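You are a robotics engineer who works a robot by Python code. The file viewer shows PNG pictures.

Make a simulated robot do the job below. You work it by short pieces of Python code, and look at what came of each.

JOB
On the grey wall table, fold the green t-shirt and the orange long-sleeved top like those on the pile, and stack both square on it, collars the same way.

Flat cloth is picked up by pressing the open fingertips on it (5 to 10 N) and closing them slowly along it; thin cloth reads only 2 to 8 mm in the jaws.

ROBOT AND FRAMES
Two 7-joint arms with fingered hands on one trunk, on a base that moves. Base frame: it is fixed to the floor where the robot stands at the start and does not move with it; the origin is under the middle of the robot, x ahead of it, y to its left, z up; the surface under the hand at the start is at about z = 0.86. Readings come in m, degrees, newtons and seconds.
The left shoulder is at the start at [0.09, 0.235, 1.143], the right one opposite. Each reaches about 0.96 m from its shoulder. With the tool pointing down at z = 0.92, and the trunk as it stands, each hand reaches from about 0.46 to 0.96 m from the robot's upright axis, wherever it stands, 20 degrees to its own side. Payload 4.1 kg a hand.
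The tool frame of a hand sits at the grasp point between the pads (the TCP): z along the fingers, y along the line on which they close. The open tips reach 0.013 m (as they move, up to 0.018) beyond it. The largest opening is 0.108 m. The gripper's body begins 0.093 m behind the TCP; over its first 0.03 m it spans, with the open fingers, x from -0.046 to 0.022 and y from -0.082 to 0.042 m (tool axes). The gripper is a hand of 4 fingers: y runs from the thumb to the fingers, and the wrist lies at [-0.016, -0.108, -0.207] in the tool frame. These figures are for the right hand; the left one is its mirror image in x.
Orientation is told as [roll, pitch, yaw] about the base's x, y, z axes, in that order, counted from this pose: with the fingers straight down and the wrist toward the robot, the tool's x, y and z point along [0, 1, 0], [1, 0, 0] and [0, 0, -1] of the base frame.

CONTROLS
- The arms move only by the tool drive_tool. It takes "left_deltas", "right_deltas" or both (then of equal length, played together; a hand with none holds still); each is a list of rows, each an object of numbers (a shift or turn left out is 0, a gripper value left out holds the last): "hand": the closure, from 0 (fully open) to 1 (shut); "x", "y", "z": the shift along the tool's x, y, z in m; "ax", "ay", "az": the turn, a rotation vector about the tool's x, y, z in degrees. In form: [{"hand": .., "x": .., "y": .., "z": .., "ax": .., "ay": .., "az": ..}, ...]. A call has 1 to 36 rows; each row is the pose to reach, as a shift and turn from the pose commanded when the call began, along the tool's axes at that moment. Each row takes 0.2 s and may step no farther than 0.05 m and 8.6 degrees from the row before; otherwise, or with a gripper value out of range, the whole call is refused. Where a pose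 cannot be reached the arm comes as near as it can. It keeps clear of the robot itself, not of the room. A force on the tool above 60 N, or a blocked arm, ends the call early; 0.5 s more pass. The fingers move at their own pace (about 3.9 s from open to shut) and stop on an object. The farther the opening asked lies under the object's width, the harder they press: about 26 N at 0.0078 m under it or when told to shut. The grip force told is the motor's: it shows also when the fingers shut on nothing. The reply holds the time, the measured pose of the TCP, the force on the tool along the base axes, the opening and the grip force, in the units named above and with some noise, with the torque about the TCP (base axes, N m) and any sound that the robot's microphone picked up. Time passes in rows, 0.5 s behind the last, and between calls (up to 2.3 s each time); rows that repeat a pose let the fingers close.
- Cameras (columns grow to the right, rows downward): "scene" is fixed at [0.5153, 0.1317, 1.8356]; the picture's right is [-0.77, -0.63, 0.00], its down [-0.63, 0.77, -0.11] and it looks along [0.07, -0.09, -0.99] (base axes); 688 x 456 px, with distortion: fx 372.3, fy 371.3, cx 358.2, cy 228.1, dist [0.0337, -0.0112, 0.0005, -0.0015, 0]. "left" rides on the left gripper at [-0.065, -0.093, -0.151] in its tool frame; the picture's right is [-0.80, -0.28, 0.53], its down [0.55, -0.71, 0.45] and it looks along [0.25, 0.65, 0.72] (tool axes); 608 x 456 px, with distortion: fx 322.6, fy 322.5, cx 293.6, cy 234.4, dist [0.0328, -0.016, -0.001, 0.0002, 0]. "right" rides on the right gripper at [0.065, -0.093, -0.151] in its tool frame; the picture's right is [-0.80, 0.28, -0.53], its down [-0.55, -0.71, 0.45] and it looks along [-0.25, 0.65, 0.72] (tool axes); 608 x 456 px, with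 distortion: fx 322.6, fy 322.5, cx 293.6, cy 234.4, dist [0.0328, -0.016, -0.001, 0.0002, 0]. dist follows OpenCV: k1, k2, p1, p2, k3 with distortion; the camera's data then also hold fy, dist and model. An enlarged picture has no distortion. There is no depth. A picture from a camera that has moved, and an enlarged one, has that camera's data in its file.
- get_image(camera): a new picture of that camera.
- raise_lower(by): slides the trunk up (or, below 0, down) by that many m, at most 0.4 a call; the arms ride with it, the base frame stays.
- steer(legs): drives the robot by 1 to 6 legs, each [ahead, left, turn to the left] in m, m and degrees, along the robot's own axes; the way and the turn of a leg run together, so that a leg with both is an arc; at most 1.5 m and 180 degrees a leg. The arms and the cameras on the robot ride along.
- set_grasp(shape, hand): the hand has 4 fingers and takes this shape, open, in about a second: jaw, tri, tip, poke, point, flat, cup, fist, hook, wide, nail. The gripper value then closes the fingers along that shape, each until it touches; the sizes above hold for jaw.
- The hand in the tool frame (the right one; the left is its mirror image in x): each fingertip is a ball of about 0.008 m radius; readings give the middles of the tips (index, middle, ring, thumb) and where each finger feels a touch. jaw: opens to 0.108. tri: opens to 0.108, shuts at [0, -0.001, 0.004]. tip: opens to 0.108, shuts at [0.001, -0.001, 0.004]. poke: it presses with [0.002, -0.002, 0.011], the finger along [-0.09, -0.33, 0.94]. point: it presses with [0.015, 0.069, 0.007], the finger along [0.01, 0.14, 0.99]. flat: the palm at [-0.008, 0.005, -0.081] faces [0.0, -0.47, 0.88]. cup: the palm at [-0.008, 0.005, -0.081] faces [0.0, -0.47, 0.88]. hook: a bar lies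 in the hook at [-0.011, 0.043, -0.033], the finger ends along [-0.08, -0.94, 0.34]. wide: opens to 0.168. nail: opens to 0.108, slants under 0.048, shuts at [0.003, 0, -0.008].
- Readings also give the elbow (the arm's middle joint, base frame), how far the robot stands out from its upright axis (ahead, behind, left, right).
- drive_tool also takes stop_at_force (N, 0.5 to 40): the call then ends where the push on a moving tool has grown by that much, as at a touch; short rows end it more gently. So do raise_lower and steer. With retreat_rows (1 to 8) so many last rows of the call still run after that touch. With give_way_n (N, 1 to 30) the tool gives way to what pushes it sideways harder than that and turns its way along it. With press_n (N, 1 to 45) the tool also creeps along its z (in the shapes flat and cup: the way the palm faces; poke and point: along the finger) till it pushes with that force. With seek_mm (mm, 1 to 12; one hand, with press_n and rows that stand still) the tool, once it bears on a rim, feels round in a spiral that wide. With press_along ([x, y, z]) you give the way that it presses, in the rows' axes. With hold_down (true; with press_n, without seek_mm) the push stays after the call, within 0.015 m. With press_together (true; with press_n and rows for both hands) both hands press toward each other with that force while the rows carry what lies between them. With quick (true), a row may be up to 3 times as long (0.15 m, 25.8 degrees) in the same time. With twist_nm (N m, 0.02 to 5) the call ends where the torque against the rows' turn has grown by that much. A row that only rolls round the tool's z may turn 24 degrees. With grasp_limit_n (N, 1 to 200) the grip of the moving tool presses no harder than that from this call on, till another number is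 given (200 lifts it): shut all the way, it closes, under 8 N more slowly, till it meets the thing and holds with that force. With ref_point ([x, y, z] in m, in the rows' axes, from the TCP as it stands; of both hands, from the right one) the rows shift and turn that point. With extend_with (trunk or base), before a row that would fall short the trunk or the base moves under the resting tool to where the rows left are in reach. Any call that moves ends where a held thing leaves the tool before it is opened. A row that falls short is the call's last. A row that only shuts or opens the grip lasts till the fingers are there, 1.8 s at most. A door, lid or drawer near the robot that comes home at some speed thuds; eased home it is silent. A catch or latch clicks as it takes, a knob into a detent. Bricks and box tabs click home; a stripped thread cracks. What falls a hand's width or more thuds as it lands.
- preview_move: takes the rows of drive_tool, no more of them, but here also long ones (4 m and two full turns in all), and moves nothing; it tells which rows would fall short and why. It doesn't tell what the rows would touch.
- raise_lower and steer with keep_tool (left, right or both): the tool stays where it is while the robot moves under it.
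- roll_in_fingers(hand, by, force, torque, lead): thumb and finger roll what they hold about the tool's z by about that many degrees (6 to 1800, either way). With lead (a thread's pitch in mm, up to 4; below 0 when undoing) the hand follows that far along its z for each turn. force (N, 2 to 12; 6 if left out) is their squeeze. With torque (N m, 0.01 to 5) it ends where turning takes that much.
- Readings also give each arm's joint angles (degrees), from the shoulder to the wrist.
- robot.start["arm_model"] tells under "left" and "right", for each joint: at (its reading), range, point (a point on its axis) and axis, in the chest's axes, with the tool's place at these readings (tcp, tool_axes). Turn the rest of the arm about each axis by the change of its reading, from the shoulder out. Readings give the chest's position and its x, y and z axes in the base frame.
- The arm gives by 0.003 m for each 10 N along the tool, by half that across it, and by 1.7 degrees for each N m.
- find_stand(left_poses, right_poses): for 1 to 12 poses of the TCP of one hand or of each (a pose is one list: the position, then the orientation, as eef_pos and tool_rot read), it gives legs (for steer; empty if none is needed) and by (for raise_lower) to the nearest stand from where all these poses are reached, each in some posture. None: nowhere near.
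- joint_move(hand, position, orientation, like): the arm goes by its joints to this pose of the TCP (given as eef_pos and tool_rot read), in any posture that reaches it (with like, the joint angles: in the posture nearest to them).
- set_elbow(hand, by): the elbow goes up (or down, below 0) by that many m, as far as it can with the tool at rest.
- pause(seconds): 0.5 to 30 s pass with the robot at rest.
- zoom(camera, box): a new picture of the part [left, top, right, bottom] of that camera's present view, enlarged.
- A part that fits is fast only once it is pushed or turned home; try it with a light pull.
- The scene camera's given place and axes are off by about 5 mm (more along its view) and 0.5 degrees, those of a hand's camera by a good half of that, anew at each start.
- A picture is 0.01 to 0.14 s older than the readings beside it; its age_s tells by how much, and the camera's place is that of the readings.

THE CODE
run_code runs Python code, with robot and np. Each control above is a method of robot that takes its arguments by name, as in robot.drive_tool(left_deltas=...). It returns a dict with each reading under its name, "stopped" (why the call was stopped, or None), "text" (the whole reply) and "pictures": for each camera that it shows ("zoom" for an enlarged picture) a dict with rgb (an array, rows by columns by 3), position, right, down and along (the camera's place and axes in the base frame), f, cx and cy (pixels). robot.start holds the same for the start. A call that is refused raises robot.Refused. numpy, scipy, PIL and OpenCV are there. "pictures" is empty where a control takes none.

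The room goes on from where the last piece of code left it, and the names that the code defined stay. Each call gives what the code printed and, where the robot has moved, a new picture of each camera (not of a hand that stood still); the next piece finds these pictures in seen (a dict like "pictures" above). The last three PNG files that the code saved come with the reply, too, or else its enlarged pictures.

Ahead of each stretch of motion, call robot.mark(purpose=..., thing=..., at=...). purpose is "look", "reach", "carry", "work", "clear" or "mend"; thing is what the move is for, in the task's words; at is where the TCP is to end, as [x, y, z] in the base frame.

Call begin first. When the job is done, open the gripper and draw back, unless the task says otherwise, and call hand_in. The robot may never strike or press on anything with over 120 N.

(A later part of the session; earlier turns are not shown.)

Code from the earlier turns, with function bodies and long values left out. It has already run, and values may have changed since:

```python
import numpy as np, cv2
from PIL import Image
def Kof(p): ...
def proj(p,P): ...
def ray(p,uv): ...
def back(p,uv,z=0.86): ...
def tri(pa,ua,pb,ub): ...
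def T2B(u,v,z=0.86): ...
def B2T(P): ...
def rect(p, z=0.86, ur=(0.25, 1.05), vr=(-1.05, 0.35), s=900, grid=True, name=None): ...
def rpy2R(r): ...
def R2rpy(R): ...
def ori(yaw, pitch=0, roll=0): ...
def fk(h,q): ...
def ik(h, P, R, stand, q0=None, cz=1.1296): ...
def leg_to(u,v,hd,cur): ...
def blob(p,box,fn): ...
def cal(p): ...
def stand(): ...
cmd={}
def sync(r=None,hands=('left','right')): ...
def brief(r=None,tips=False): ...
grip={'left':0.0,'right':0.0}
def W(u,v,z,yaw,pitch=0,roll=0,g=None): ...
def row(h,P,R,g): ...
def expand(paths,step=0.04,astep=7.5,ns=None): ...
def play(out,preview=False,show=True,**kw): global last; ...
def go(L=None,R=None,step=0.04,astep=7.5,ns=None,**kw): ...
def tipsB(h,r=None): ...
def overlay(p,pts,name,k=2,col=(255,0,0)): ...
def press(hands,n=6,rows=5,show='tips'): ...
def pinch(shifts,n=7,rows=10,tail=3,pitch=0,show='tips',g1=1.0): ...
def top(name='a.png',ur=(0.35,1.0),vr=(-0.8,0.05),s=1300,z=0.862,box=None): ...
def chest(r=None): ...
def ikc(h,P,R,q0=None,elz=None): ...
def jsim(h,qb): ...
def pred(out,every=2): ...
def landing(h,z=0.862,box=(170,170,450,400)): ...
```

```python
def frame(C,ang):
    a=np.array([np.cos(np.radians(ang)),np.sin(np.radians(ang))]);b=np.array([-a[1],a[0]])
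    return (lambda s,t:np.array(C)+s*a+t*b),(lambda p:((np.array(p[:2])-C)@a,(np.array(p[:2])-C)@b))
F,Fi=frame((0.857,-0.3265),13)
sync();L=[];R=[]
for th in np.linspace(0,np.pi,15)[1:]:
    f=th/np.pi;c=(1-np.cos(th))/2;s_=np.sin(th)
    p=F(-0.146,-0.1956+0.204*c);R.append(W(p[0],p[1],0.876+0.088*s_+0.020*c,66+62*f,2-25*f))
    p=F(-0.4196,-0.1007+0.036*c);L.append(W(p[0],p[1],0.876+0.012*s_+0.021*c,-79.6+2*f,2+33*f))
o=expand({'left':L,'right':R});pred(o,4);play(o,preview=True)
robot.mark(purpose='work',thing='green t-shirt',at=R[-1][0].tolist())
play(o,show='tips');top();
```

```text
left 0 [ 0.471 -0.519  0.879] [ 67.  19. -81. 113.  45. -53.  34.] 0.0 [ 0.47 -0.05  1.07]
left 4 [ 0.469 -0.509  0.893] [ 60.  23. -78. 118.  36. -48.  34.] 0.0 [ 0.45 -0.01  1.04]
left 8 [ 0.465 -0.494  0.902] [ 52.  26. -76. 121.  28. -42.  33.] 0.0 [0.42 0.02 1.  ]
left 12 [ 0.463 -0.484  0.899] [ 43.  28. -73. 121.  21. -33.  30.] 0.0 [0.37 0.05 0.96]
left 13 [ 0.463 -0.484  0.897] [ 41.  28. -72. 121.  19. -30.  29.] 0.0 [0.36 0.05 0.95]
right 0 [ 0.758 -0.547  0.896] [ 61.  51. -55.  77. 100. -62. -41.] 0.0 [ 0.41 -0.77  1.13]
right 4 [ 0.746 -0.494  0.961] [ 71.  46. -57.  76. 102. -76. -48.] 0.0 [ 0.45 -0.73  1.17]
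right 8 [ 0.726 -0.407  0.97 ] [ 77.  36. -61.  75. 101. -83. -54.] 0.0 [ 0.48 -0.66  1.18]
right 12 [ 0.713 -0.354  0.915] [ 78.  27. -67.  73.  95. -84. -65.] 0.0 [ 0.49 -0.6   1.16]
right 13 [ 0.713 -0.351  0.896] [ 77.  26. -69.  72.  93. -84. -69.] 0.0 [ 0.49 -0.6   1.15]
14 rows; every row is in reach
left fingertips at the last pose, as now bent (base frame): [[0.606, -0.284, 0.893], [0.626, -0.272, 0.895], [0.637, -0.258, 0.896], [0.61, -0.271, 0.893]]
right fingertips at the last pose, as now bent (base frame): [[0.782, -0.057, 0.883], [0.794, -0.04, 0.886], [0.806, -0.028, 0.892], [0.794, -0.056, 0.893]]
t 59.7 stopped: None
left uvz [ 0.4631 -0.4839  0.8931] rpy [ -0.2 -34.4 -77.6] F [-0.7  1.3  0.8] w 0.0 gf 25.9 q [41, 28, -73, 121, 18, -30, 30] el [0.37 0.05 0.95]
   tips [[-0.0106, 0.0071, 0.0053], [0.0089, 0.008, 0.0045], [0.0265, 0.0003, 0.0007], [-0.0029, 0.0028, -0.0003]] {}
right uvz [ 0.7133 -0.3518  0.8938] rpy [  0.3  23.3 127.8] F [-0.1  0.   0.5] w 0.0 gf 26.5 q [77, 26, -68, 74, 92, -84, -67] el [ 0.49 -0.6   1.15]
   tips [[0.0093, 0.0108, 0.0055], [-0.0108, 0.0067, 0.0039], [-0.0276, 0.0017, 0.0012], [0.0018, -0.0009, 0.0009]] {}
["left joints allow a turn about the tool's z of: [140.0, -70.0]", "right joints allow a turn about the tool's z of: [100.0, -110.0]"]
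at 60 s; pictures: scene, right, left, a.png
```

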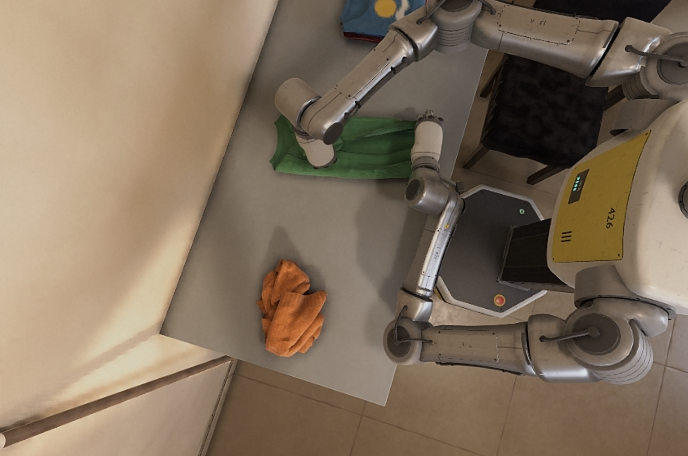

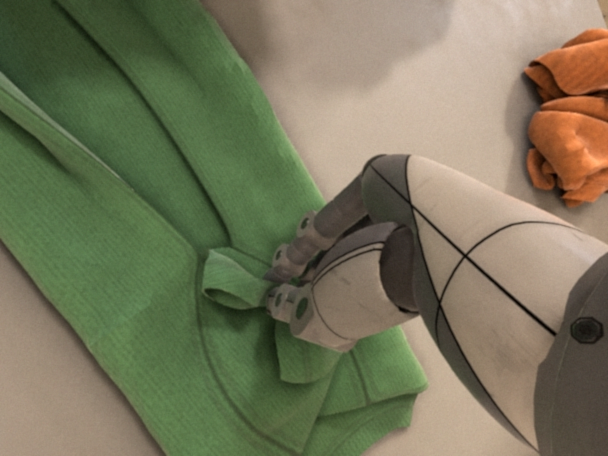

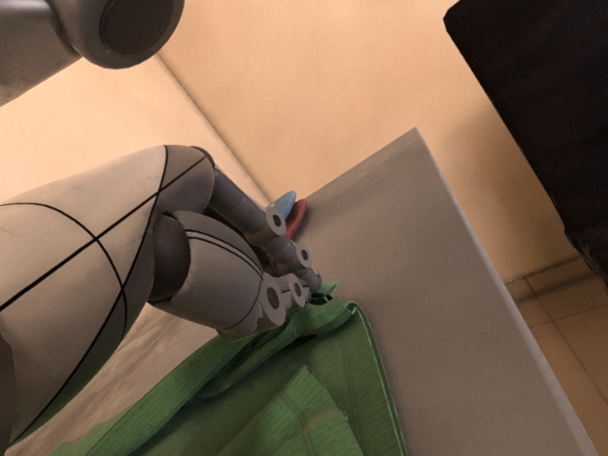

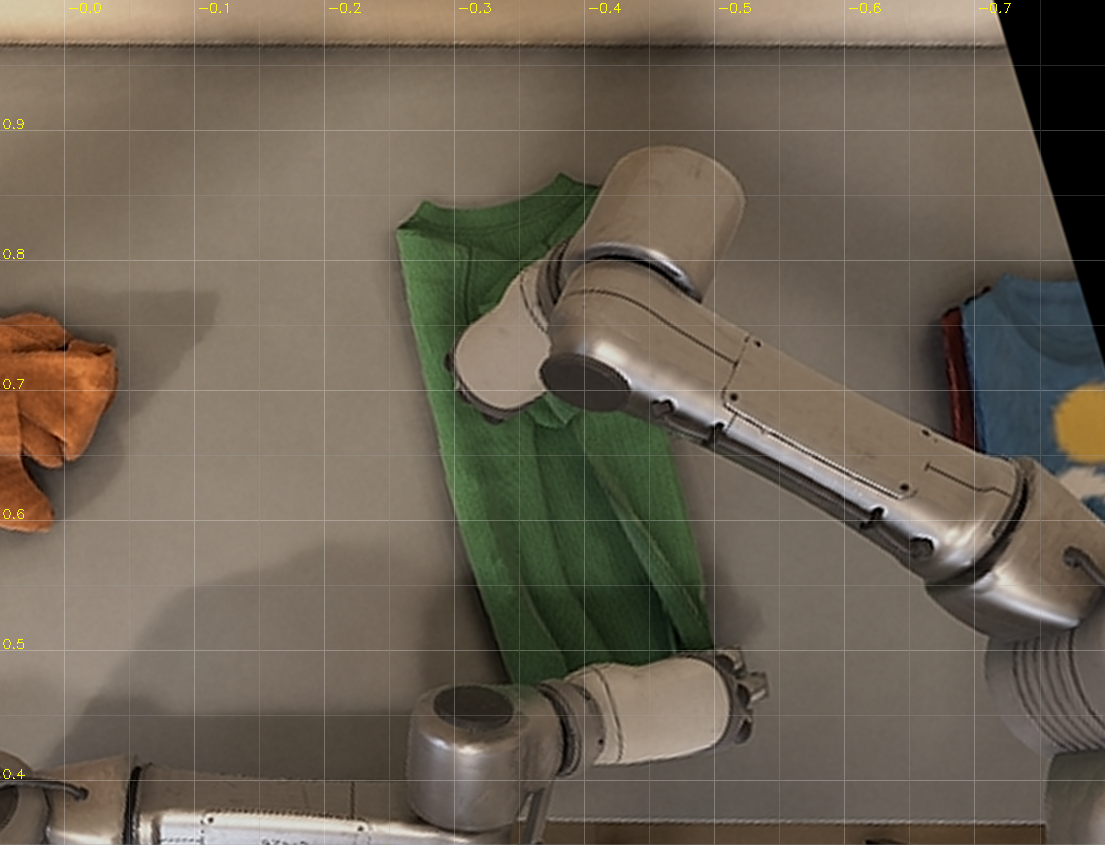

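```python
zl=robot.zoom(camera='left',box=[230,240,420,400])['pictures']['zoom']
z=robot.zoom(camera='scene',box=[360,95,460,190])['pictures']['zoom']
print(B2T(back(seen['left'],[[357,305],[372,340],[395,410],[306,367]],0.865)).round(3))
print(B2T(back(seen['right'],[[0,238],[90,345],[165,455],[200,0],[320,195],[428,388]],0.865)).round(3))
```

```text
[[ 0.443 -0.5    0.865]
 [ 0.431 -0.466  0.865]
 [ 0.42  -0.425  0.865]
 [ 0.473 -0.463  0.865]]
[[ 0.63  -0.474  0.865]
 [ 0.696 -0.455  0.865]
 [ 0.767 -0.441  0.865]
 [ 0.509 -0.329  0.865]
 [ 0.659 -0.294  0.865]
 [ 0.824 -0.264  0.865]]
at 60 s; pictures: 073_zoom.png, 074_zoom.png
```

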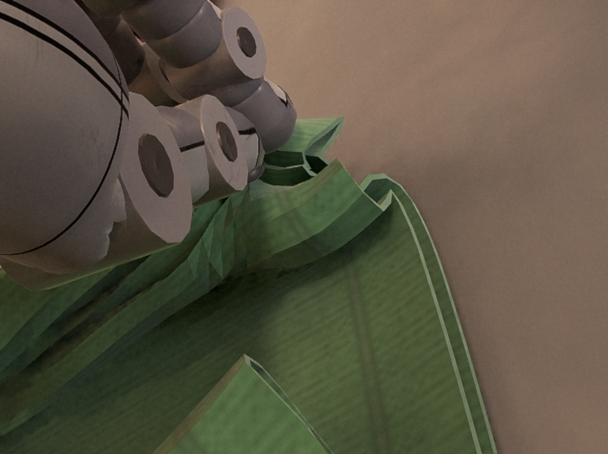

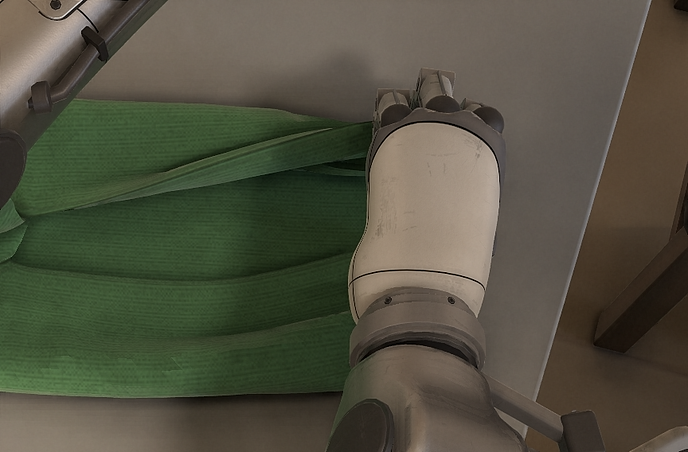

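```python
sync()
def WF(s,t,z,yaw,pitch=0,roll=0,g=None):
    p=F(s,t);return W(p[0],p[1],z,yaw,pitch,roll,g)
L=[WF(-0.4196,-0.056,0.899,-77.6,33,g=1.0),WF(-0.4196,-0.045,0.900,-77.6,28,g=0.70),WF(-0.4196,-0.005,0.903,-77.6,20,g=0.65),WF(-0.41,0.02,0.95,-77.6,8,g=0.65)]
R=[WF(-0.146,0.008,0.896,126,-22,g=1.0),WF(-0.148,0.019,0.901,122,-18,g=0.72),WF(-0.15,0.052,0.910,115,-10,g=0.6),WF(-0.16,0.06,0.97,95,0,g=0.6)]
o=expand({'left':L,'right':R},ns=[2,6,4,4]);pred(o,3)
```

```text
left 0 [ 0.462 -0.48   0.896] [ 42.  29. -73. 121.  19. -31.  30.] 0.0 [0.37 0.05 0.95]
left 3 [ 0.46  -0.472  0.899] [ 44.  30. -74. 123.  20. -34.  31.] 0.0 [0.38 0.06 0.96]
left 6 [ 0.459 -0.467  0.9  ] [ 45.  31. -75. 124.  22. -36.  32.] 0.0 [0.39 0.06 0.97]
left 9 [ 0.454 -0.445  0.902] [ 48.  33. -76. 128.  26. -41.  33.] 0.0 [0.4  0.07 1.  ]
left 12 [ 0.45  -0.419  0.915] [ 55.  37. -76. 132.  33. -47.  35.] 0.0 [0.42 0.08 1.04]
left 15 [ 0.453 -0.399  0.95 ] [ 65.  39. -76. 135.  46. -54.  37.] 0.0 [0.45 0.08 1.11]
right 0 [ 0.713 -0.352  0.895] [ 77.  26. -68.  73.  93. -84. -68.] 0.0 [ 0.49 -0.6   1.15]
right 3 [ 0.711 -0.348  0.898] [ 76.  26. -67.  72.  94. -84. -66.] 0.0 [ 0.49 -0.6   1.15]
right 6 [ 0.709 -0.343  0.9  ] [ 76.  26. -66.  72.  95. -83. -65.] 0.0 [ 0.49 -0.6   1.15]
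right 9 [ 0.704 -0.325  0.906] [ 75.  26. -64.  72.  97. -81. -62.] 0.0 [ 0.49 -0.6   1.15]
right 12 [ 0.696 -0.308  0.925] [ 74.  28. -60.  75.  99. -77. -53.] 0.0 [ 0.49 -0.61  1.14]
right 15 [ 0.688 -0.304  0.97 ] [ 72.  34. -56.  86.  98. -70. -35.] 0.0 [ 0.48 -0.66  1.15]
at 60 s; pictures: none, as the robot has not moved
```

```python
robot.mark(purpose='clear',thing='green t-shirt',at=R[-1][0].tolist())
play(o);top();robot.zoom(camera='left',box=[230,200,500,456]);
```

```text
t 63.6 stopped: None
left uvz [ 0.4529 -0.3982  0.949 ] rpy [  0.   -8.1 -77.3] F [0.2 0.3 0.9] w 0.0355 gf 0.1 q [66, 40, -76, 136, 45, -54, 39] el [0.45 0.08 1.11]
right uvz [ 0.6878 -0.3038  0.9697] rpy [ 0.  -0.1 95.1] F [ 0.6 -0.6 -0.6] w 0.042 gf 0.1 q [72, 35, -57, 87, 98, -69, -34] el [ 0.48 -0.66  1.15]
["left joints allow a turn about the tool's z of: [110.0, -70.0]", "right joints allow a turn about the tool's z of: [200.0, -80.0]"]
at 64 s; pictures: scene, right, left, a.png
```

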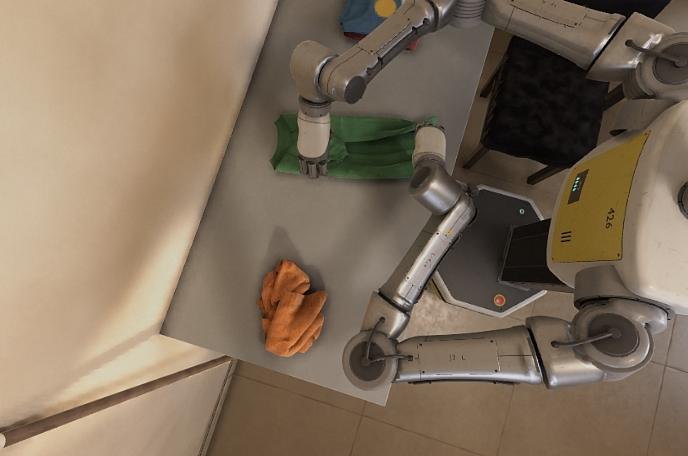

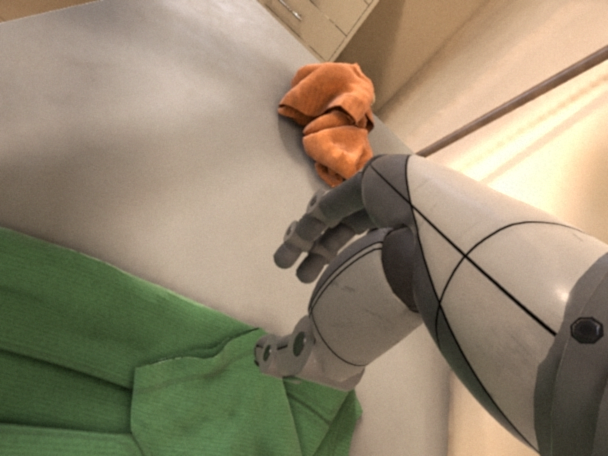

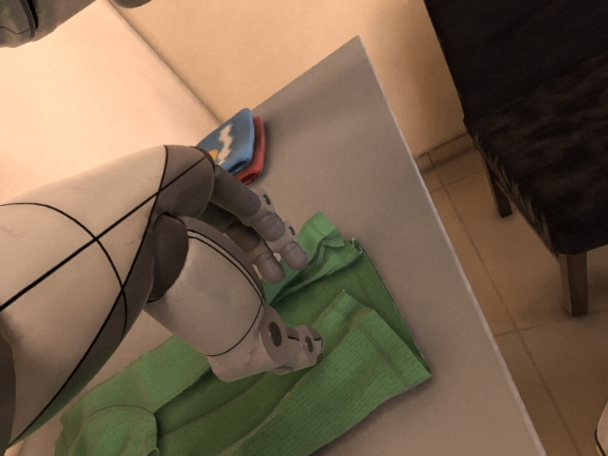

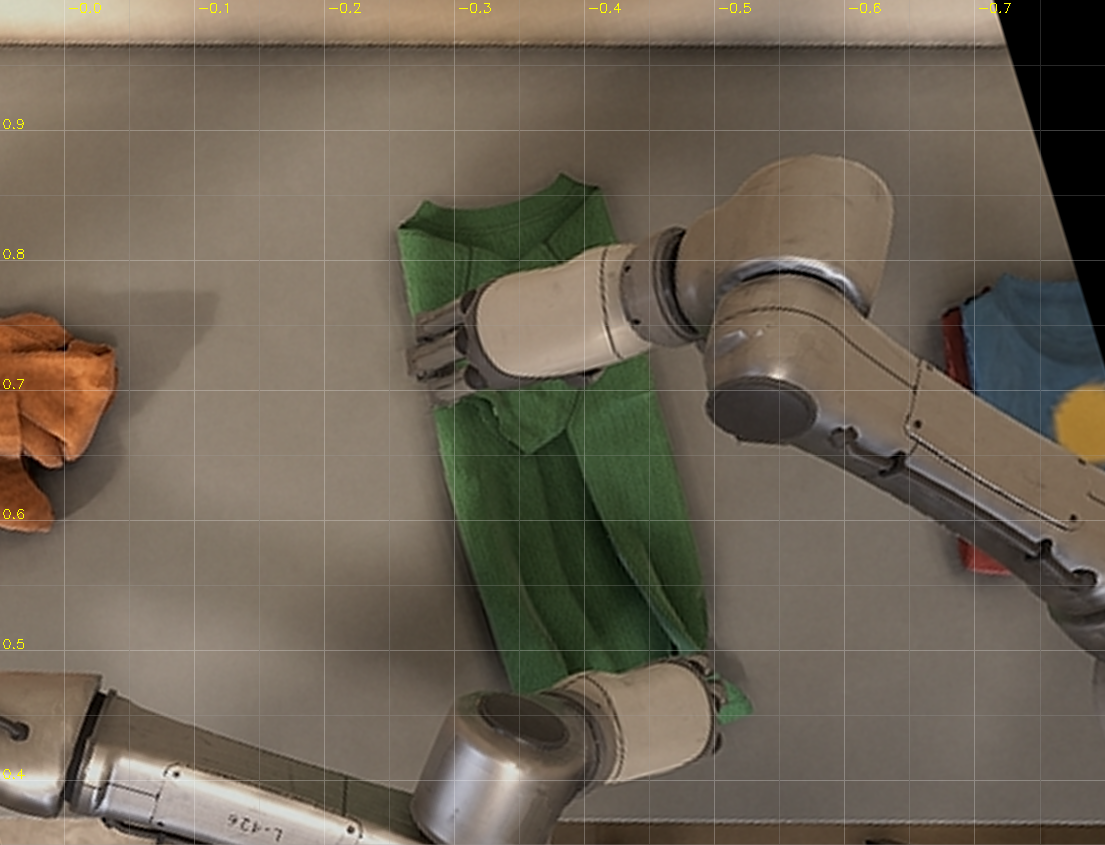

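```python
zl=robot.zoom(camera='left',box=[250,190,450,390])['pictures']['zoom']
zs=robot.zoom(camera='scene',box=[390,100,460,150])['pictures']['zoom']
print(B2T(back(seen['left'],[[320,211],[356,240],[345,291],[430,375],[300,235]],0.866)).round(3))
print(B2T(back(seen['left'],[[320,211],[300,235]],0.885)).round(3))
for z in (0.866,0.885): print(B2T(back(cal(seen['scene']),[[437,116]],z)).round(3))
```

```text
[[ 0.473 -0.555  0.866]
 [ 0.44  -0.496  0.866]
 [ 0.459 -0.448  0.866]
 [ 0.411 -0.37   0.866]
 [ 0.501 -0.535  0.866]]
[[ 0.464 -0.533  0.885]
 [ 0.489 -0.514  0.885]]
[[ 0.449 -0.527  0.866]]
[[ 0.451 -0.518  0.885]]
at 64 s; pictures: 079_zoom.png, 080_zoom.png
```

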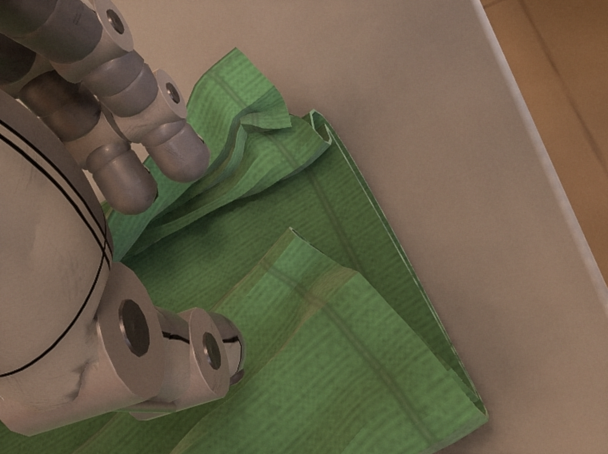

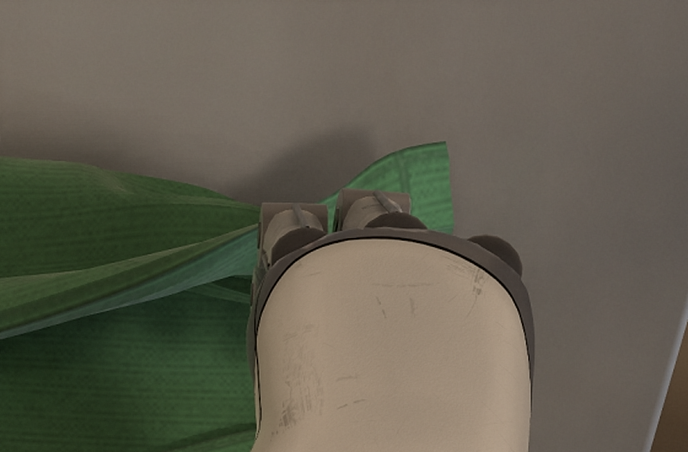

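```python
P,e=tri(zl,[237,47],cal(zs),[446,142]);print(B2T(P).round(4),e)
L=[WF(-0.416,-0.055,0.935,-77,0,g=0.2),WF(-0.416,-0.068,0.897,-77,0,g=0.1),WF(-0.416,-0.01,0.894,-77,0),WF(-0.416,0.045,0.891,-77,0),WF(-0.41,0.06,0.94,-77,0)]
o=expand({'left':L},step=0.016,ns=[9,3,0,0,0]);pred(o,6)
robot.mark(purpose='mend',thing='green t-shirt',at=L[-1][0].tolist())
play(o);top();
```

```text
[[ 0.4537 -0.5085  0.9061]] 0.0012916616838512366
left 0 [ 0.454 -0.408  0.948] [ 67.  38. -77. 134.  46. -55.  38.] 0.0 [0.46 0.07 1.11]
left 6 [ 0.462 -0.457  0.938] [ 72.  28. -78. 126.  51. -59.  40.] 0.0 [ 0.48 -0.    1.12]
left 12 [ 0.464 -0.472  0.896] [ 70.  25. -82. 120.  48. -58.  39.] 0.0 [ 0.48 -0.02  1.1 ]
left 18 [ 0.445 -0.39   0.892] [ 66.  36. -82. 132.  45. -57.  38.] 0.0 [0.45 0.06 1.1 ]
left 23 [ 0.444 -0.36   0.94 ] [ 70.  43. -79. 138.  52. -58.  38.] 0.0 [0.45 0.09 1.14]
t 68.8 stopped: None
left uvz [ 0.4437 -0.3597  0.9392] rpy [ -0.   -0.3 -77. ] F [ 0.5 -0.9 -2.9] w 0.0987 gf 0.0 q [69, 43, -79, 139, 51, -58, 38] el [0.45 0.09 1.14]
right uvz [ 0.6875 -0.304   0.9697] rpy [ 0.  -0.1 95.1] F [ 0.5 -0.3 -0.2] w 0.042 gf 0.0 q [72, 35, -57, 87, 99, -69, -34] el [ 0.48 -0.66  1.15]
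["left joints allow a turn about the tool's z of: [220.0, -110.0]"]
at 69 s; pictures: scene, left, a.png
```

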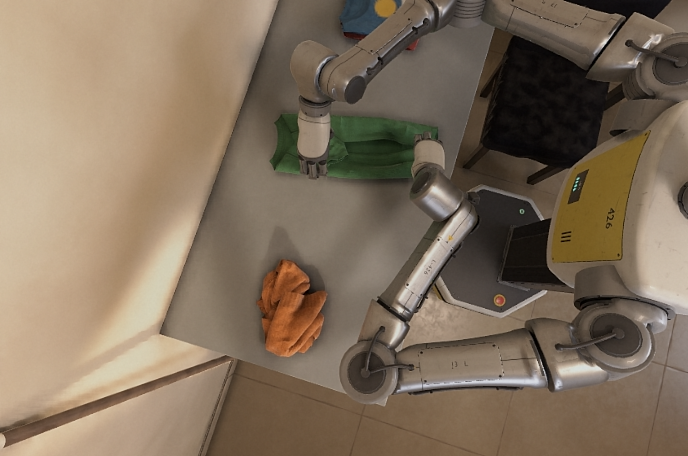

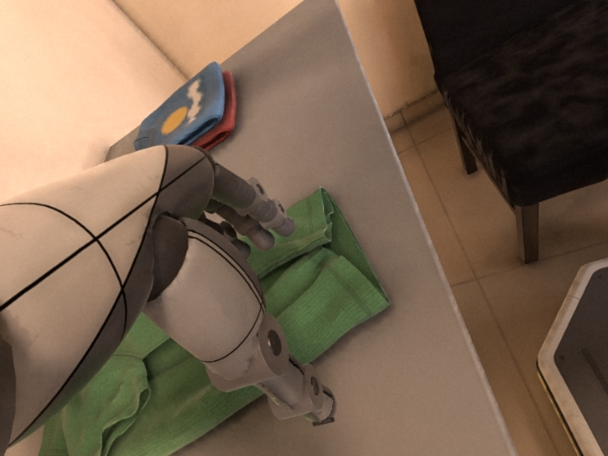

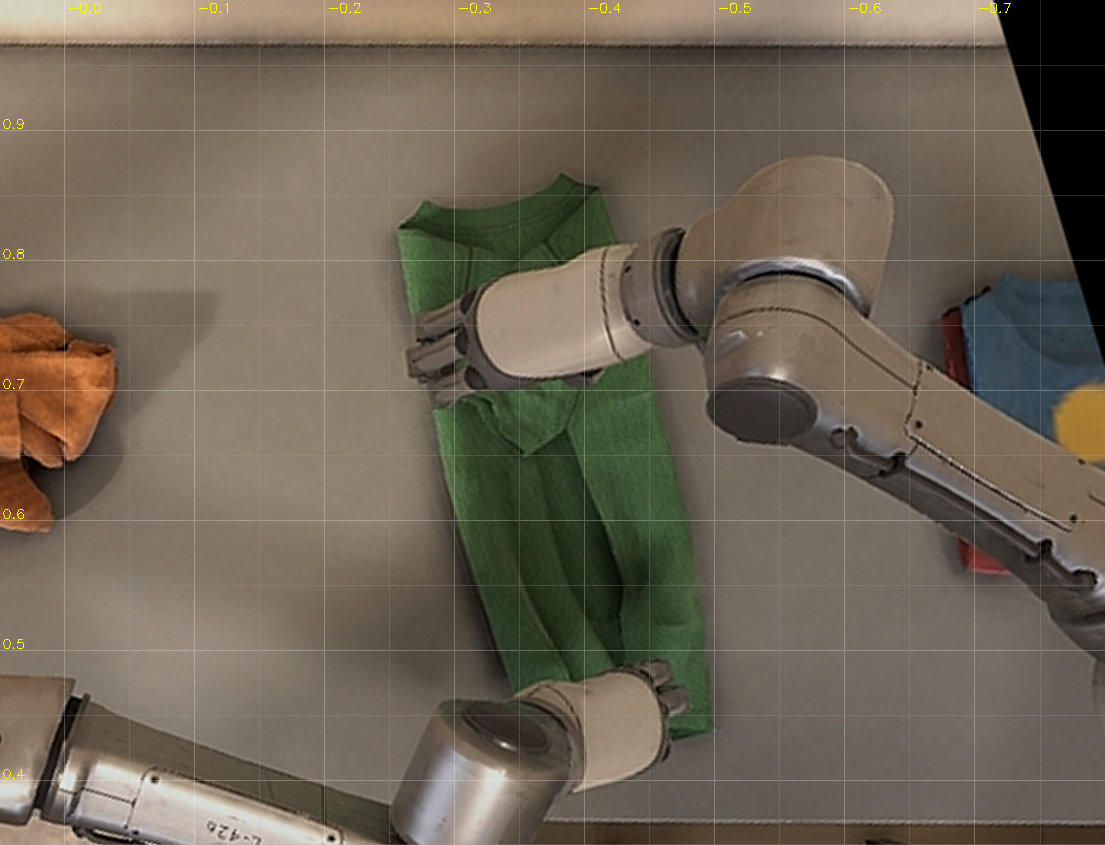

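```python
zl=robot.zoom(camera='left',box=[240,170,430,350])['pictures']['zoom']
rect(zl,z=0.872,ur=(0.38,0.60),vr=(-0.55,-0.30),s=3000,name='a.png');Image.fromarray(zl['rgb']).save('b.png')
for h,p,y,pi in [('left',(0.455,-0.44,0.875),13,0),('left',(0.64,-0.39,1.03),13,-5),('left',(0.83,-0.35,0.89),13,-15),('left',(0.83,-0.35,0.89),13,0),('right',(0.655,-0.38,0.88),193,0),('right',(0.655,-0.38,1.12),193,0),('right',(0.70,-0.6,1.15),100,0),('right',(0.80,-0.76,1.12),5,0),('right',(0.57,-0.775,0.92),5,0),('right',(0.57,-0.775,0.92),5,30)]:
    q0=[80,25,-70,70,95,-90,-130] if y>150 else ([60,45,-50,100,70,-80,50] if h=='right' else None)
    q,e,er,el=ikc(h,T2B(*p),ori(y,pi),q0=q0);print(h,p,y,pi,q.round(0),round(e,4),round(er,1),el.round(2))
```

```text
left (0.455, -0.44, 0.875) 13 0 [  74.    8.  -90.  120.   42. -114.  135.] 0.0 0.0 [ 0.47 -0.13  1.09]
left (0.64, -0.39, 1.03) 13 -5 [  85.   24.  -71.  104.   57. -102.  106.] 0.0 0.0 [ 0.5  -0.06  1.2 ]
left (0.83, -0.35, 0.89) 13 -15 [ 84.   6. -80.  37.  69. -69.  65.] 0.0 0.0 [ 0.48 -0.17  1.16]
left (0.83, -0.35, 0.89) 13 0 [ 79.  14. -81.  60.  45. -71.  85.] 0.0 0.0 [ 0.49 -0.11  1.13]
right (0.655, -0.38, 0.88) 193 0 [  79.   20.  -72.   60.  107. -112. -134.] 0.0 0.0 [ 0.49 -0.55  1.15]
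right (0.655, -0.38, 1.12) 193 0 [ 112.   26. -100.   57.  146. -114. -142.] 0.0 0.0 [ 0.47 -0.52  1.37]
right (0.7, -0.6, 1.15) 100 0 [  72.   52.  -26.   72.  109. -109.  -55.] 0.0 0.0 [ 0.43 -0.76  1.2 ]
right (0.8, -0.76, 1.12) 5 0 [ 67.  66. -42.  79.  72. -74.  20.] 0.0 0.0 [ 0.37 -0.83  1.21]
right (0.57, -0.775, 0.92) 5 0 [  6.  82. -18. 123.  54. -54.  41.] 0.0 0.0 [ 0.15 -0.93  1.14]
right (0.57, -0.775, 0.92) 5 30 [-13.  49.   6. 127.  30. -42.  23.] 0.0 0.0 [ 0.05 -0.84  0.95]
at 69 s; pictures: a.png, b.png
```

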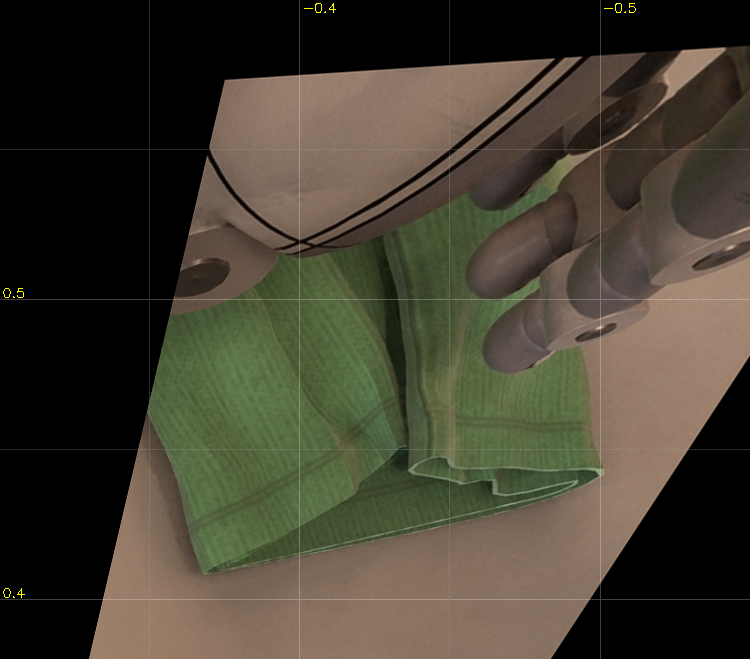

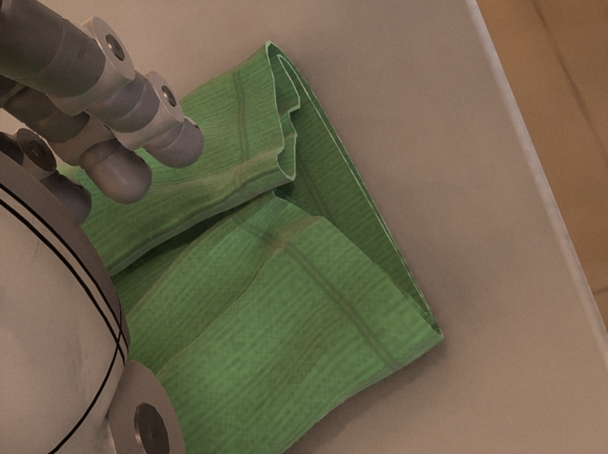

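```python
sync()
print(Fi((0.425,-0.437)),Fi((0.445,-0.43)),Fi((0.486,-0.42)))
L=[WF(-0.385,0.01,0.95,-35,0,g=0.45),WF(-0.405,-0.008,0.93,5,2,g=0.68),WF(-0.410,-0.008,0.902,13,2,g=0.68)]
R=[W(0.70,-0.47,0.99,100,0,g=0.55),W(0.71,-0.60,1.0,105,0,g=0.5),W(0.71,-0.61,1.0,105,0,g=0.5)]
o=expand({'left':L,'right':R},step=0.035,astep=7);pred(o,3);play(o,preview=True);
```

```text
(np.float64(-0.44578495949221875), np.float64(-0.010489036682218799)) (np.float64(-0.4247229008161069), np.float64(-0.008167467315599449)) (np.float64(-0.38252421761647365), np.float64(-0.007646759895845557))
left 0 [ 0.449 -0.366  0.941] [ 68.  41. -78. 138.  47. -62.  45.] 0.0 [0.45 0.08 1.13]
left 3 [ 0.464 -0.385  0.945] [ 68.  35. -77. 137.  39. -75.  64.] 0.0 [0.46 0.05 1.11]
left 6 [ 0.48  -0.403  0.95 ] [ 68.  27. -77. 133.  35. -89.  80.] 0.0 [0.47 0.   1.1 ]
left 9 [ 0.472 -0.414  0.94 ] [  67.   19.  -79.  131.   31. -107.   98.] 0.0 [ 0.47 -0.05  1.07]
left 12 [ 0.464 -0.425  0.93 ] [  78.   13.  -86.  127.   42. -114.  128.] 0.0 [ 0.49 -0.11  1.12]
left 14 [ 0.459 -0.427  0.902] [  79.   11.  -91.  124.   46. -114.  139.] 0.0 [ 0.49 -0.13  1.13]
right 0 [ 0.689 -0.328  0.973] [ 72.  37. -56.  87. 100. -71. -38.] 0.0 [ 0.47 -0.67  1.15]
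right 3 [ 0.695 -0.399  0.981] [ 70.  43. -53.  86. 105. -75. -45.] 0.0 [ 0.46 -0.71  1.15]
right 6 [ 0.7  -0.47  0.99] [ 68.  48. -50.  84. 110. -81. -54.] 0.0 [ 0.44 -0.75  1.16]
right 9 [ 0.705 -0.535  0.995] [ 67.  52. -48.  79. 113. -86. -63.] 0.0 [ 0.43 -0.77  1.17]
right 12 [ 0.71 -0.6   1.  ] [ 68.  54. -47.  71. 114. -93. -73.] 0.0 [ 0.42 -0.78  1.18]
right 14 [ 0.71 -0.61  1.  ] [ 68.  54. -47.  70. 115. -94. -74.] 0.0 [ 0.42 -0.78  1.18]
15 rows; every row is in reach
left fingertips at the last pose, as now bent (base frame): [[0.638, -0.194, 0.9], [0.628, -0.179, 0.901], [0.617, -0.163, 0.905], [0.538, -0.246, 0.897]]
right fingertips at the last pose, as now bent (base frame): [[0.865, -0.276, 0.995], [0.879, -0.263, 0.996], [0.893, -0.252, 0.999], [0.909, -0.315, 0.996]]
at 69 s; pictures: scene
```

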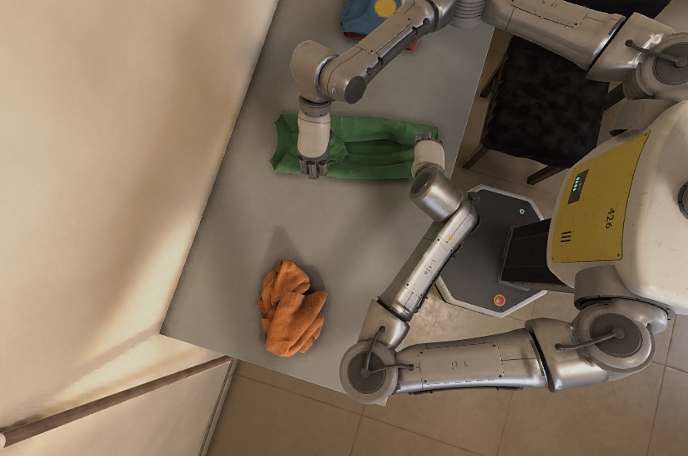

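```python
robot.mark(purpose='reach',thing='green t-shirt',at=L[-1][0].tolist())
play(o,show='tips');zl=landing('left',z=0.866)
top();
```

```text
t 73.0 stopped: None
left uvz [ 0.4598 -0.4265  0.9021] rpy [ 0.1 -2.  13.1] F [-0.7  0.3  0.9] w 0.0321 gf 0.1 q [79, 11, -90, 125, 46, -115, 139] el [ 0.49 -0.13  1.13]
   tips [[-0.0083, 0.0236, 0.0045], [0.0095, 0.0247, 0.0042], [0.027, 0.0261, 0.0006], [0.0021, -0.0246, 0.0042]] {}
right uvz [ 0.7105 -0.6096  0.9998] rpy [1.000e-01 0.000e+00 1.052e+02] F [ 0.5 -1.  -0.6] w 0.0534 gf 0.1 q [68, 55, -47, 72, 115, -93, -73] el [ 0.42 -0.78  1.18]
   tips [[0.0089, 0.0341, 0.0038], [-0.0097, 0.0349, 0.003], [-0.0269, 0.035, -0.0007], [-0.0034, -0.0343, 0.0033]] {}
["left joints allow a turn about the tool's z of: [150.0, -30.0]", "right joints allow a turn about the tool's z of: [230.0, -100.0]"]
left [[0.485, -0.429, 0.898], [0.482, -0.412, 0.899], [0.479, -0.394, 0.902], [0.435, -0.43, 0.897]]
at 73 s; pictures: scene, right, left, left.png, a.png
```

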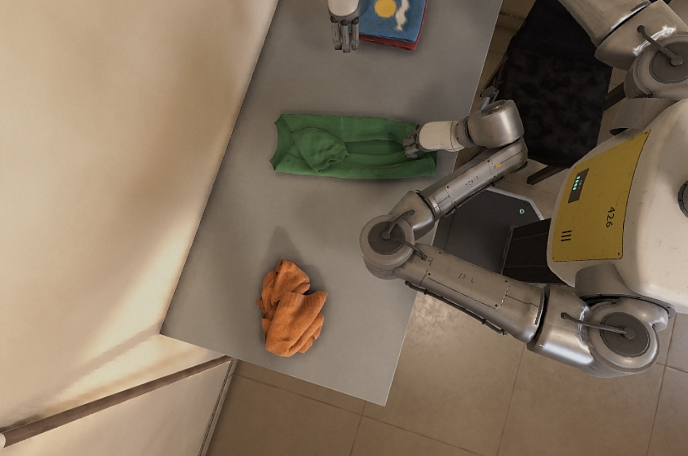

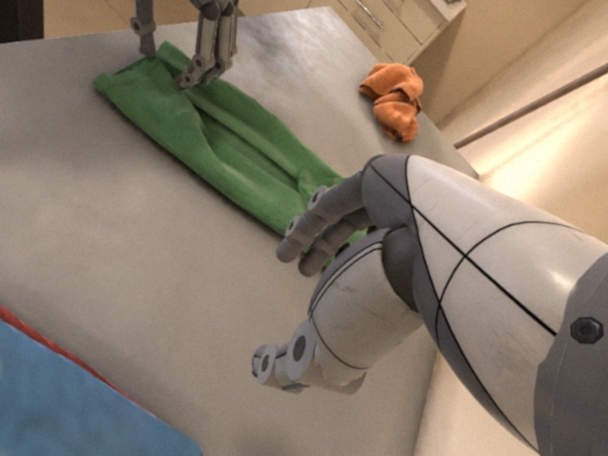

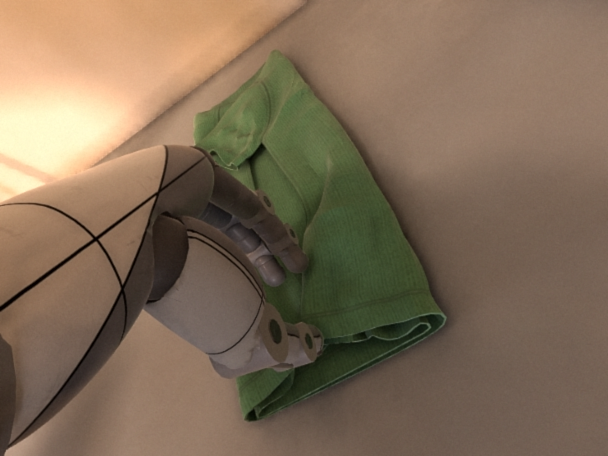

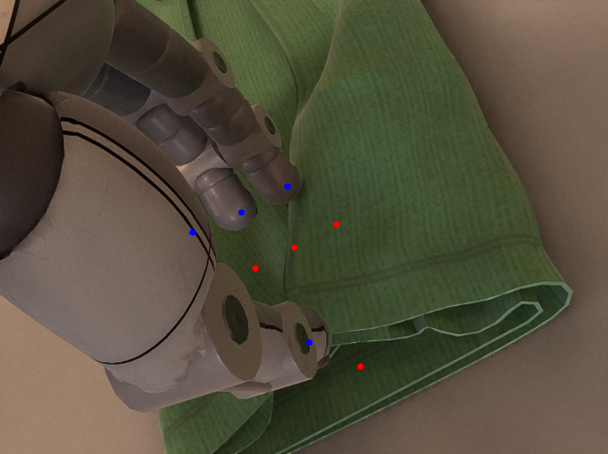

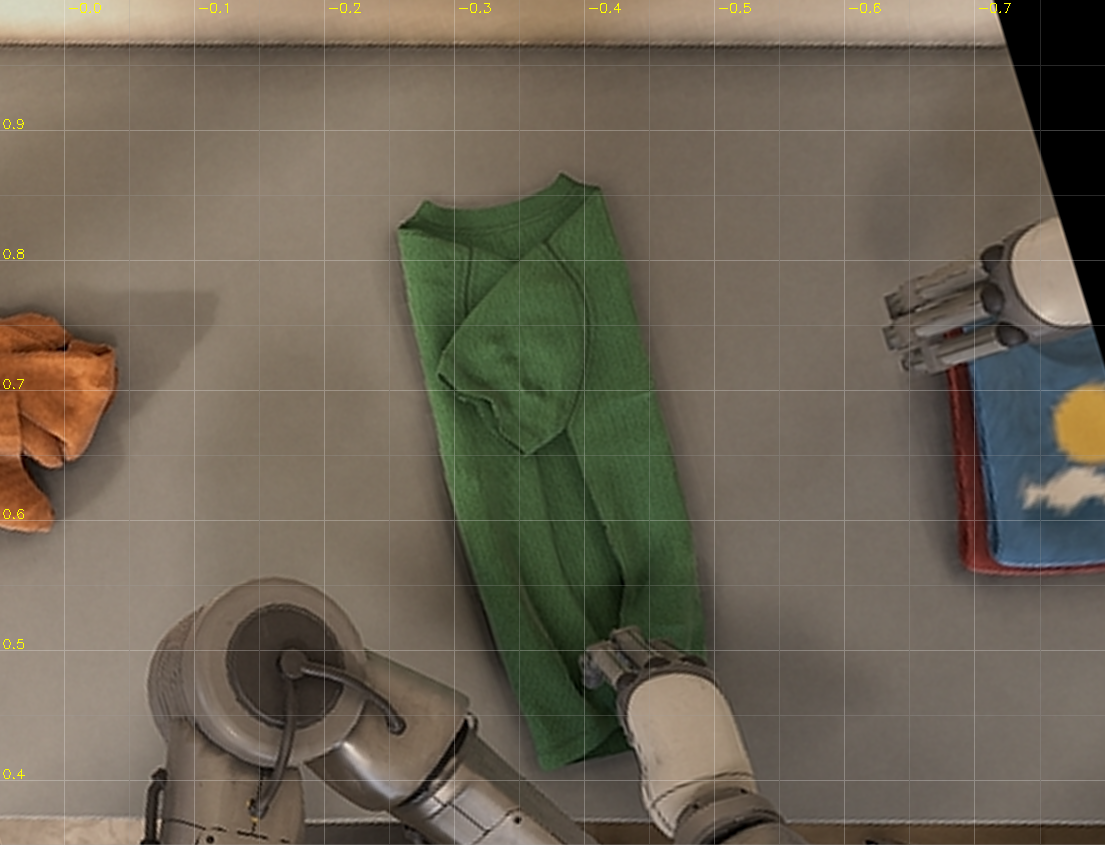

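```python
robot.mark(purpose='reach',thing='green t-shirt',at=WF(-0.390,-0.008,0.875,13)[0].tolist())
go([WF(-0.406,-0.008,0.893,13,2,g=0.66),WF(-0.406,-0.008,0.879,13,2)],ns=[2,2],show=False)
press(('left',),7,5,show='tips')
pinch({'left':0.017},n=8,rows=10,tail=3)
robot.zoom(camera='left',box=[200,180,470,430]);robot.zoom(camera='right',box=[70,10,270,160]);
```

```text
t 75.6 stopped: None
left uvz [ 0.4636 -0.4259  0.8748] rpy [ 0.1 -2.1 13.1] F [-2.4  0.7  4.5] w 0.0387 gf 0.0 q [84, 11, -97, 123, 47, -107, 144] el [ 0.49 -0.13  1.15]
   tips [[-0.008, 0.0262, 0.0038], [0.0101, 0.0264, 0.004], [0.0267, 0.0264, 0.0004], [0.0014, -0.0264, 0.0023]] {}
right uvz [ 0.7103 -0.6096  0.9996] rpy [1.000e-01 0.000e+00 1.052e+02] F [ 0.3 -0.9 -0.2] w 0.0534 gf 0.0 q [68, 55, -47, 72, 115, -93, -73] el [ 0.42 -0.78  1.18]
   tips [[0.0089, 0.0341, 0.0038], [-0.0097, 0.0349, 0.003], [-0.0269, 0.035, -0.0007], [-0.0034, -0.0343, 0.0033]] {}
["left joints allow a turn about the tool's z of: [190.0, -30.0]"]
t 78.7 stopped: None
left uvz [ 0.481  -0.4219  0.8742] rpy [ 0.1 -2.2 13.1] F [-1.2 -0.9  9.2] w 0.0044 gf 26.5 q [84, 12, -97, 122, 46, -105, 142] el [ 0.49 -0.12  1.15]
   tips [[-0.013, 0.0085, 0.0044], [0.0111, 0.0072, 0.0032], [0.0275, 0.0052, 0.0011], [-0.0021, -0.0038, 0.0]] {}
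right uvz [ 0.7103 -0.6095  0.9996] rpy [1.000e-01 0.000e+00 1.052e+02] F [ 0.6 -0.9 -0.6] w 0.0534 gf 0.1 q [68, 55, -47, 72, 115, -93, -73] el [ 0.42 -0.78  1.18]
   tips [[0.0089, 0.0341, 0.0038], [-0.0097, 0.0349, 0.003], [-0.0269, 0.035, -0.0007], [-0.0034, -0.0343, 0.0033]] {}
["left joints allow a turn about the tool's z of: [190.0, -30.0]"]
at 79 s; pictures: scene, left, 094_zoom.png, 095_zoom.png
```

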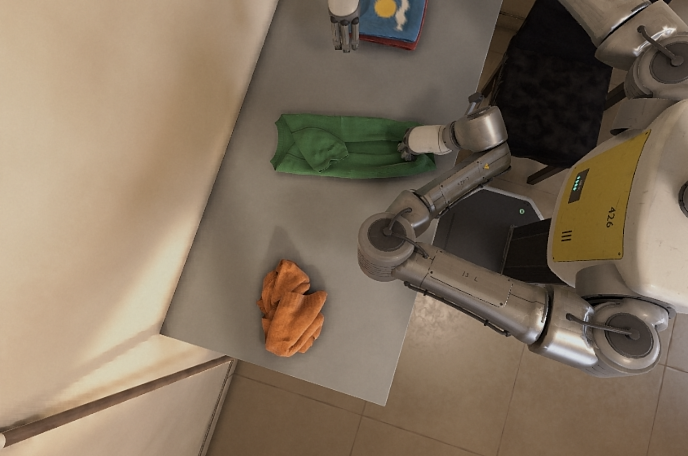

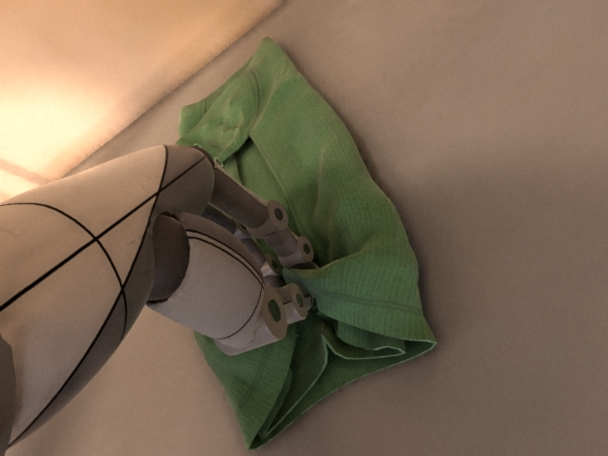

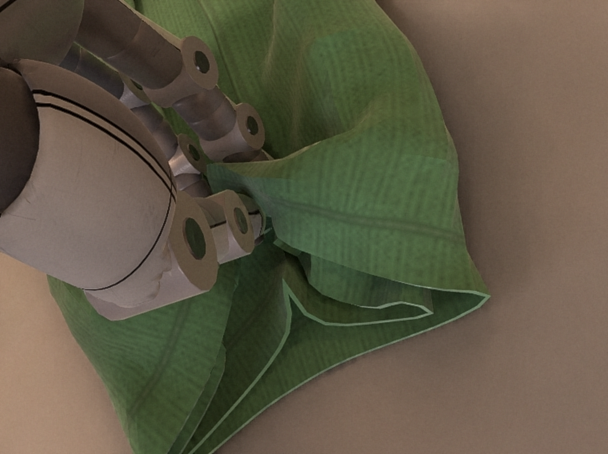

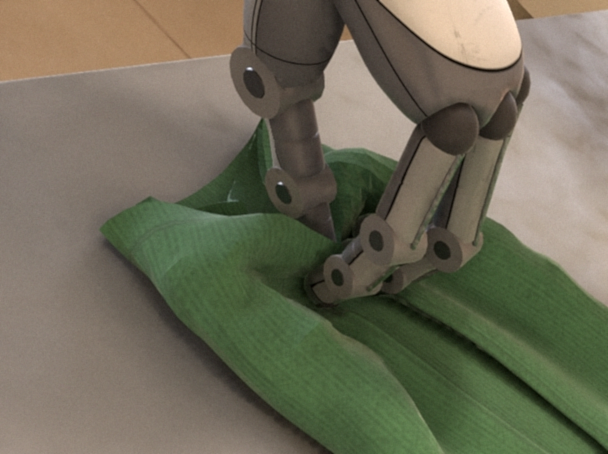

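```python
sync();s0=Fi(B2T(cmd['left'][0])[0])[0];s1=-0.055;print(s0)
def arcL(th):
    f=th/np.pi;c=(1-np.cos(th))/2
    return WF(s0+(s1-s0)*c,-0.008+0.008*c,0.877+0.135*np.sin(th)+0.028*c,13,2-22*f)
ths=np.linspace(0,np.pi,21)[1:]
o=expand({'left':[arcL(t) for t in ths]});pred(o,4)
robot.mark(purpose='work',thing='green t-shirt',at=arcL(np.pi)[0].tolist())
go([arcL(t) for t in ths[:12]])
robot.zoom(camera='right',box=[100,0,400,260]);
```

```text
-0.38782409240450105
left 0 [ 0.483 -0.421  0.898] [  85.   14.  -94.  123.   49. -105.  140.] 0.0 [ 0.49 -0.12  1.17]
left 4 [ 0.528 -0.409  0.977] [  89.   22.  -84.  121.   59. -102.  129.] 0.0 [ 0.5  -0.08  1.22]
left 8 [ 0.617 -0.387  1.022] [ 91.  28. -78. 109.  65. -95. 112.] 0.0 [ 0.5  -0.05  1.25]
left 12 [ 0.715 -0.361  1.018] [ 90.  27. -77.  88.  69. -87.  93.] 0.0 [ 0.5  -0.05  1.24]
left 16 [ 0.786 -0.343  0.965] [ 88.  20. -79.  65.  71. -79.  77.] 0.0 [ 0.5  -0.09  1.21]
left 19 [ 0.803 -0.339  0.905] [ 85.  13. -80.  49.  73. -74.  69.] 0.0 [ 0.49 -0.13  1.17]
t 81.9 stopped: None
left uvz [ 0.6913 -0.3664  1.0202] rpy [ 0.1 11.1 12.9] F [ 0.2  1.1 -1.1] w 0.0 gf 26.2 q [92, 28, -80, 96, 69, -87, 100] el [ 0.5  -0.04  1.25]
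right uvz [ 0.7101 -0.6097  0.9999] rpy [1.000e-01 0.000e+00 1.052e+02] F [ 0.3 -0.1 -0.5] w 0.0534 gf 0.0 q [68, 55, -47, 72, 115, -93, -73] el [ 0.42 -0.78  1.18]
["left joints allow a turn about the tool's z of: [140.0, -80.0]"]
at 82 s; pictures: scene, left, 098_zoom.png
```

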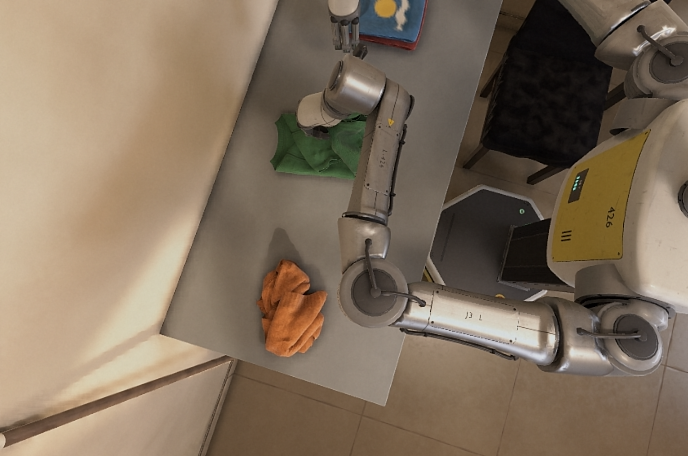

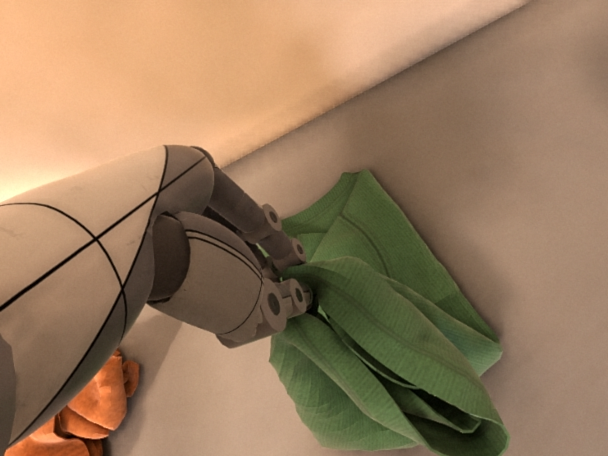

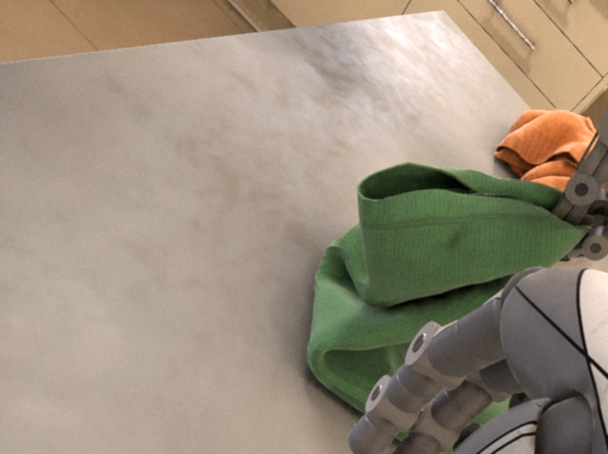

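```python
p=robot.get_image(camera='right')['pictures']['right'];Image.fromarray(p['rgb']).resize((1216,912),Image.BICUBIC).save('b.png')
z=robot.zoom(camera='scene',box=[260,80,400,190])['pictures']['zoom'];Image.fromarray(z['rgb']).save('c.png')
z=robot.zoom(camera='left',box=[230,150,560,456])['pictures']['zoom'];Image.fromarray(z['rgb']).save('a.png')
```

```text
at 83 s; pictures: b.png, c.png, a.png
```

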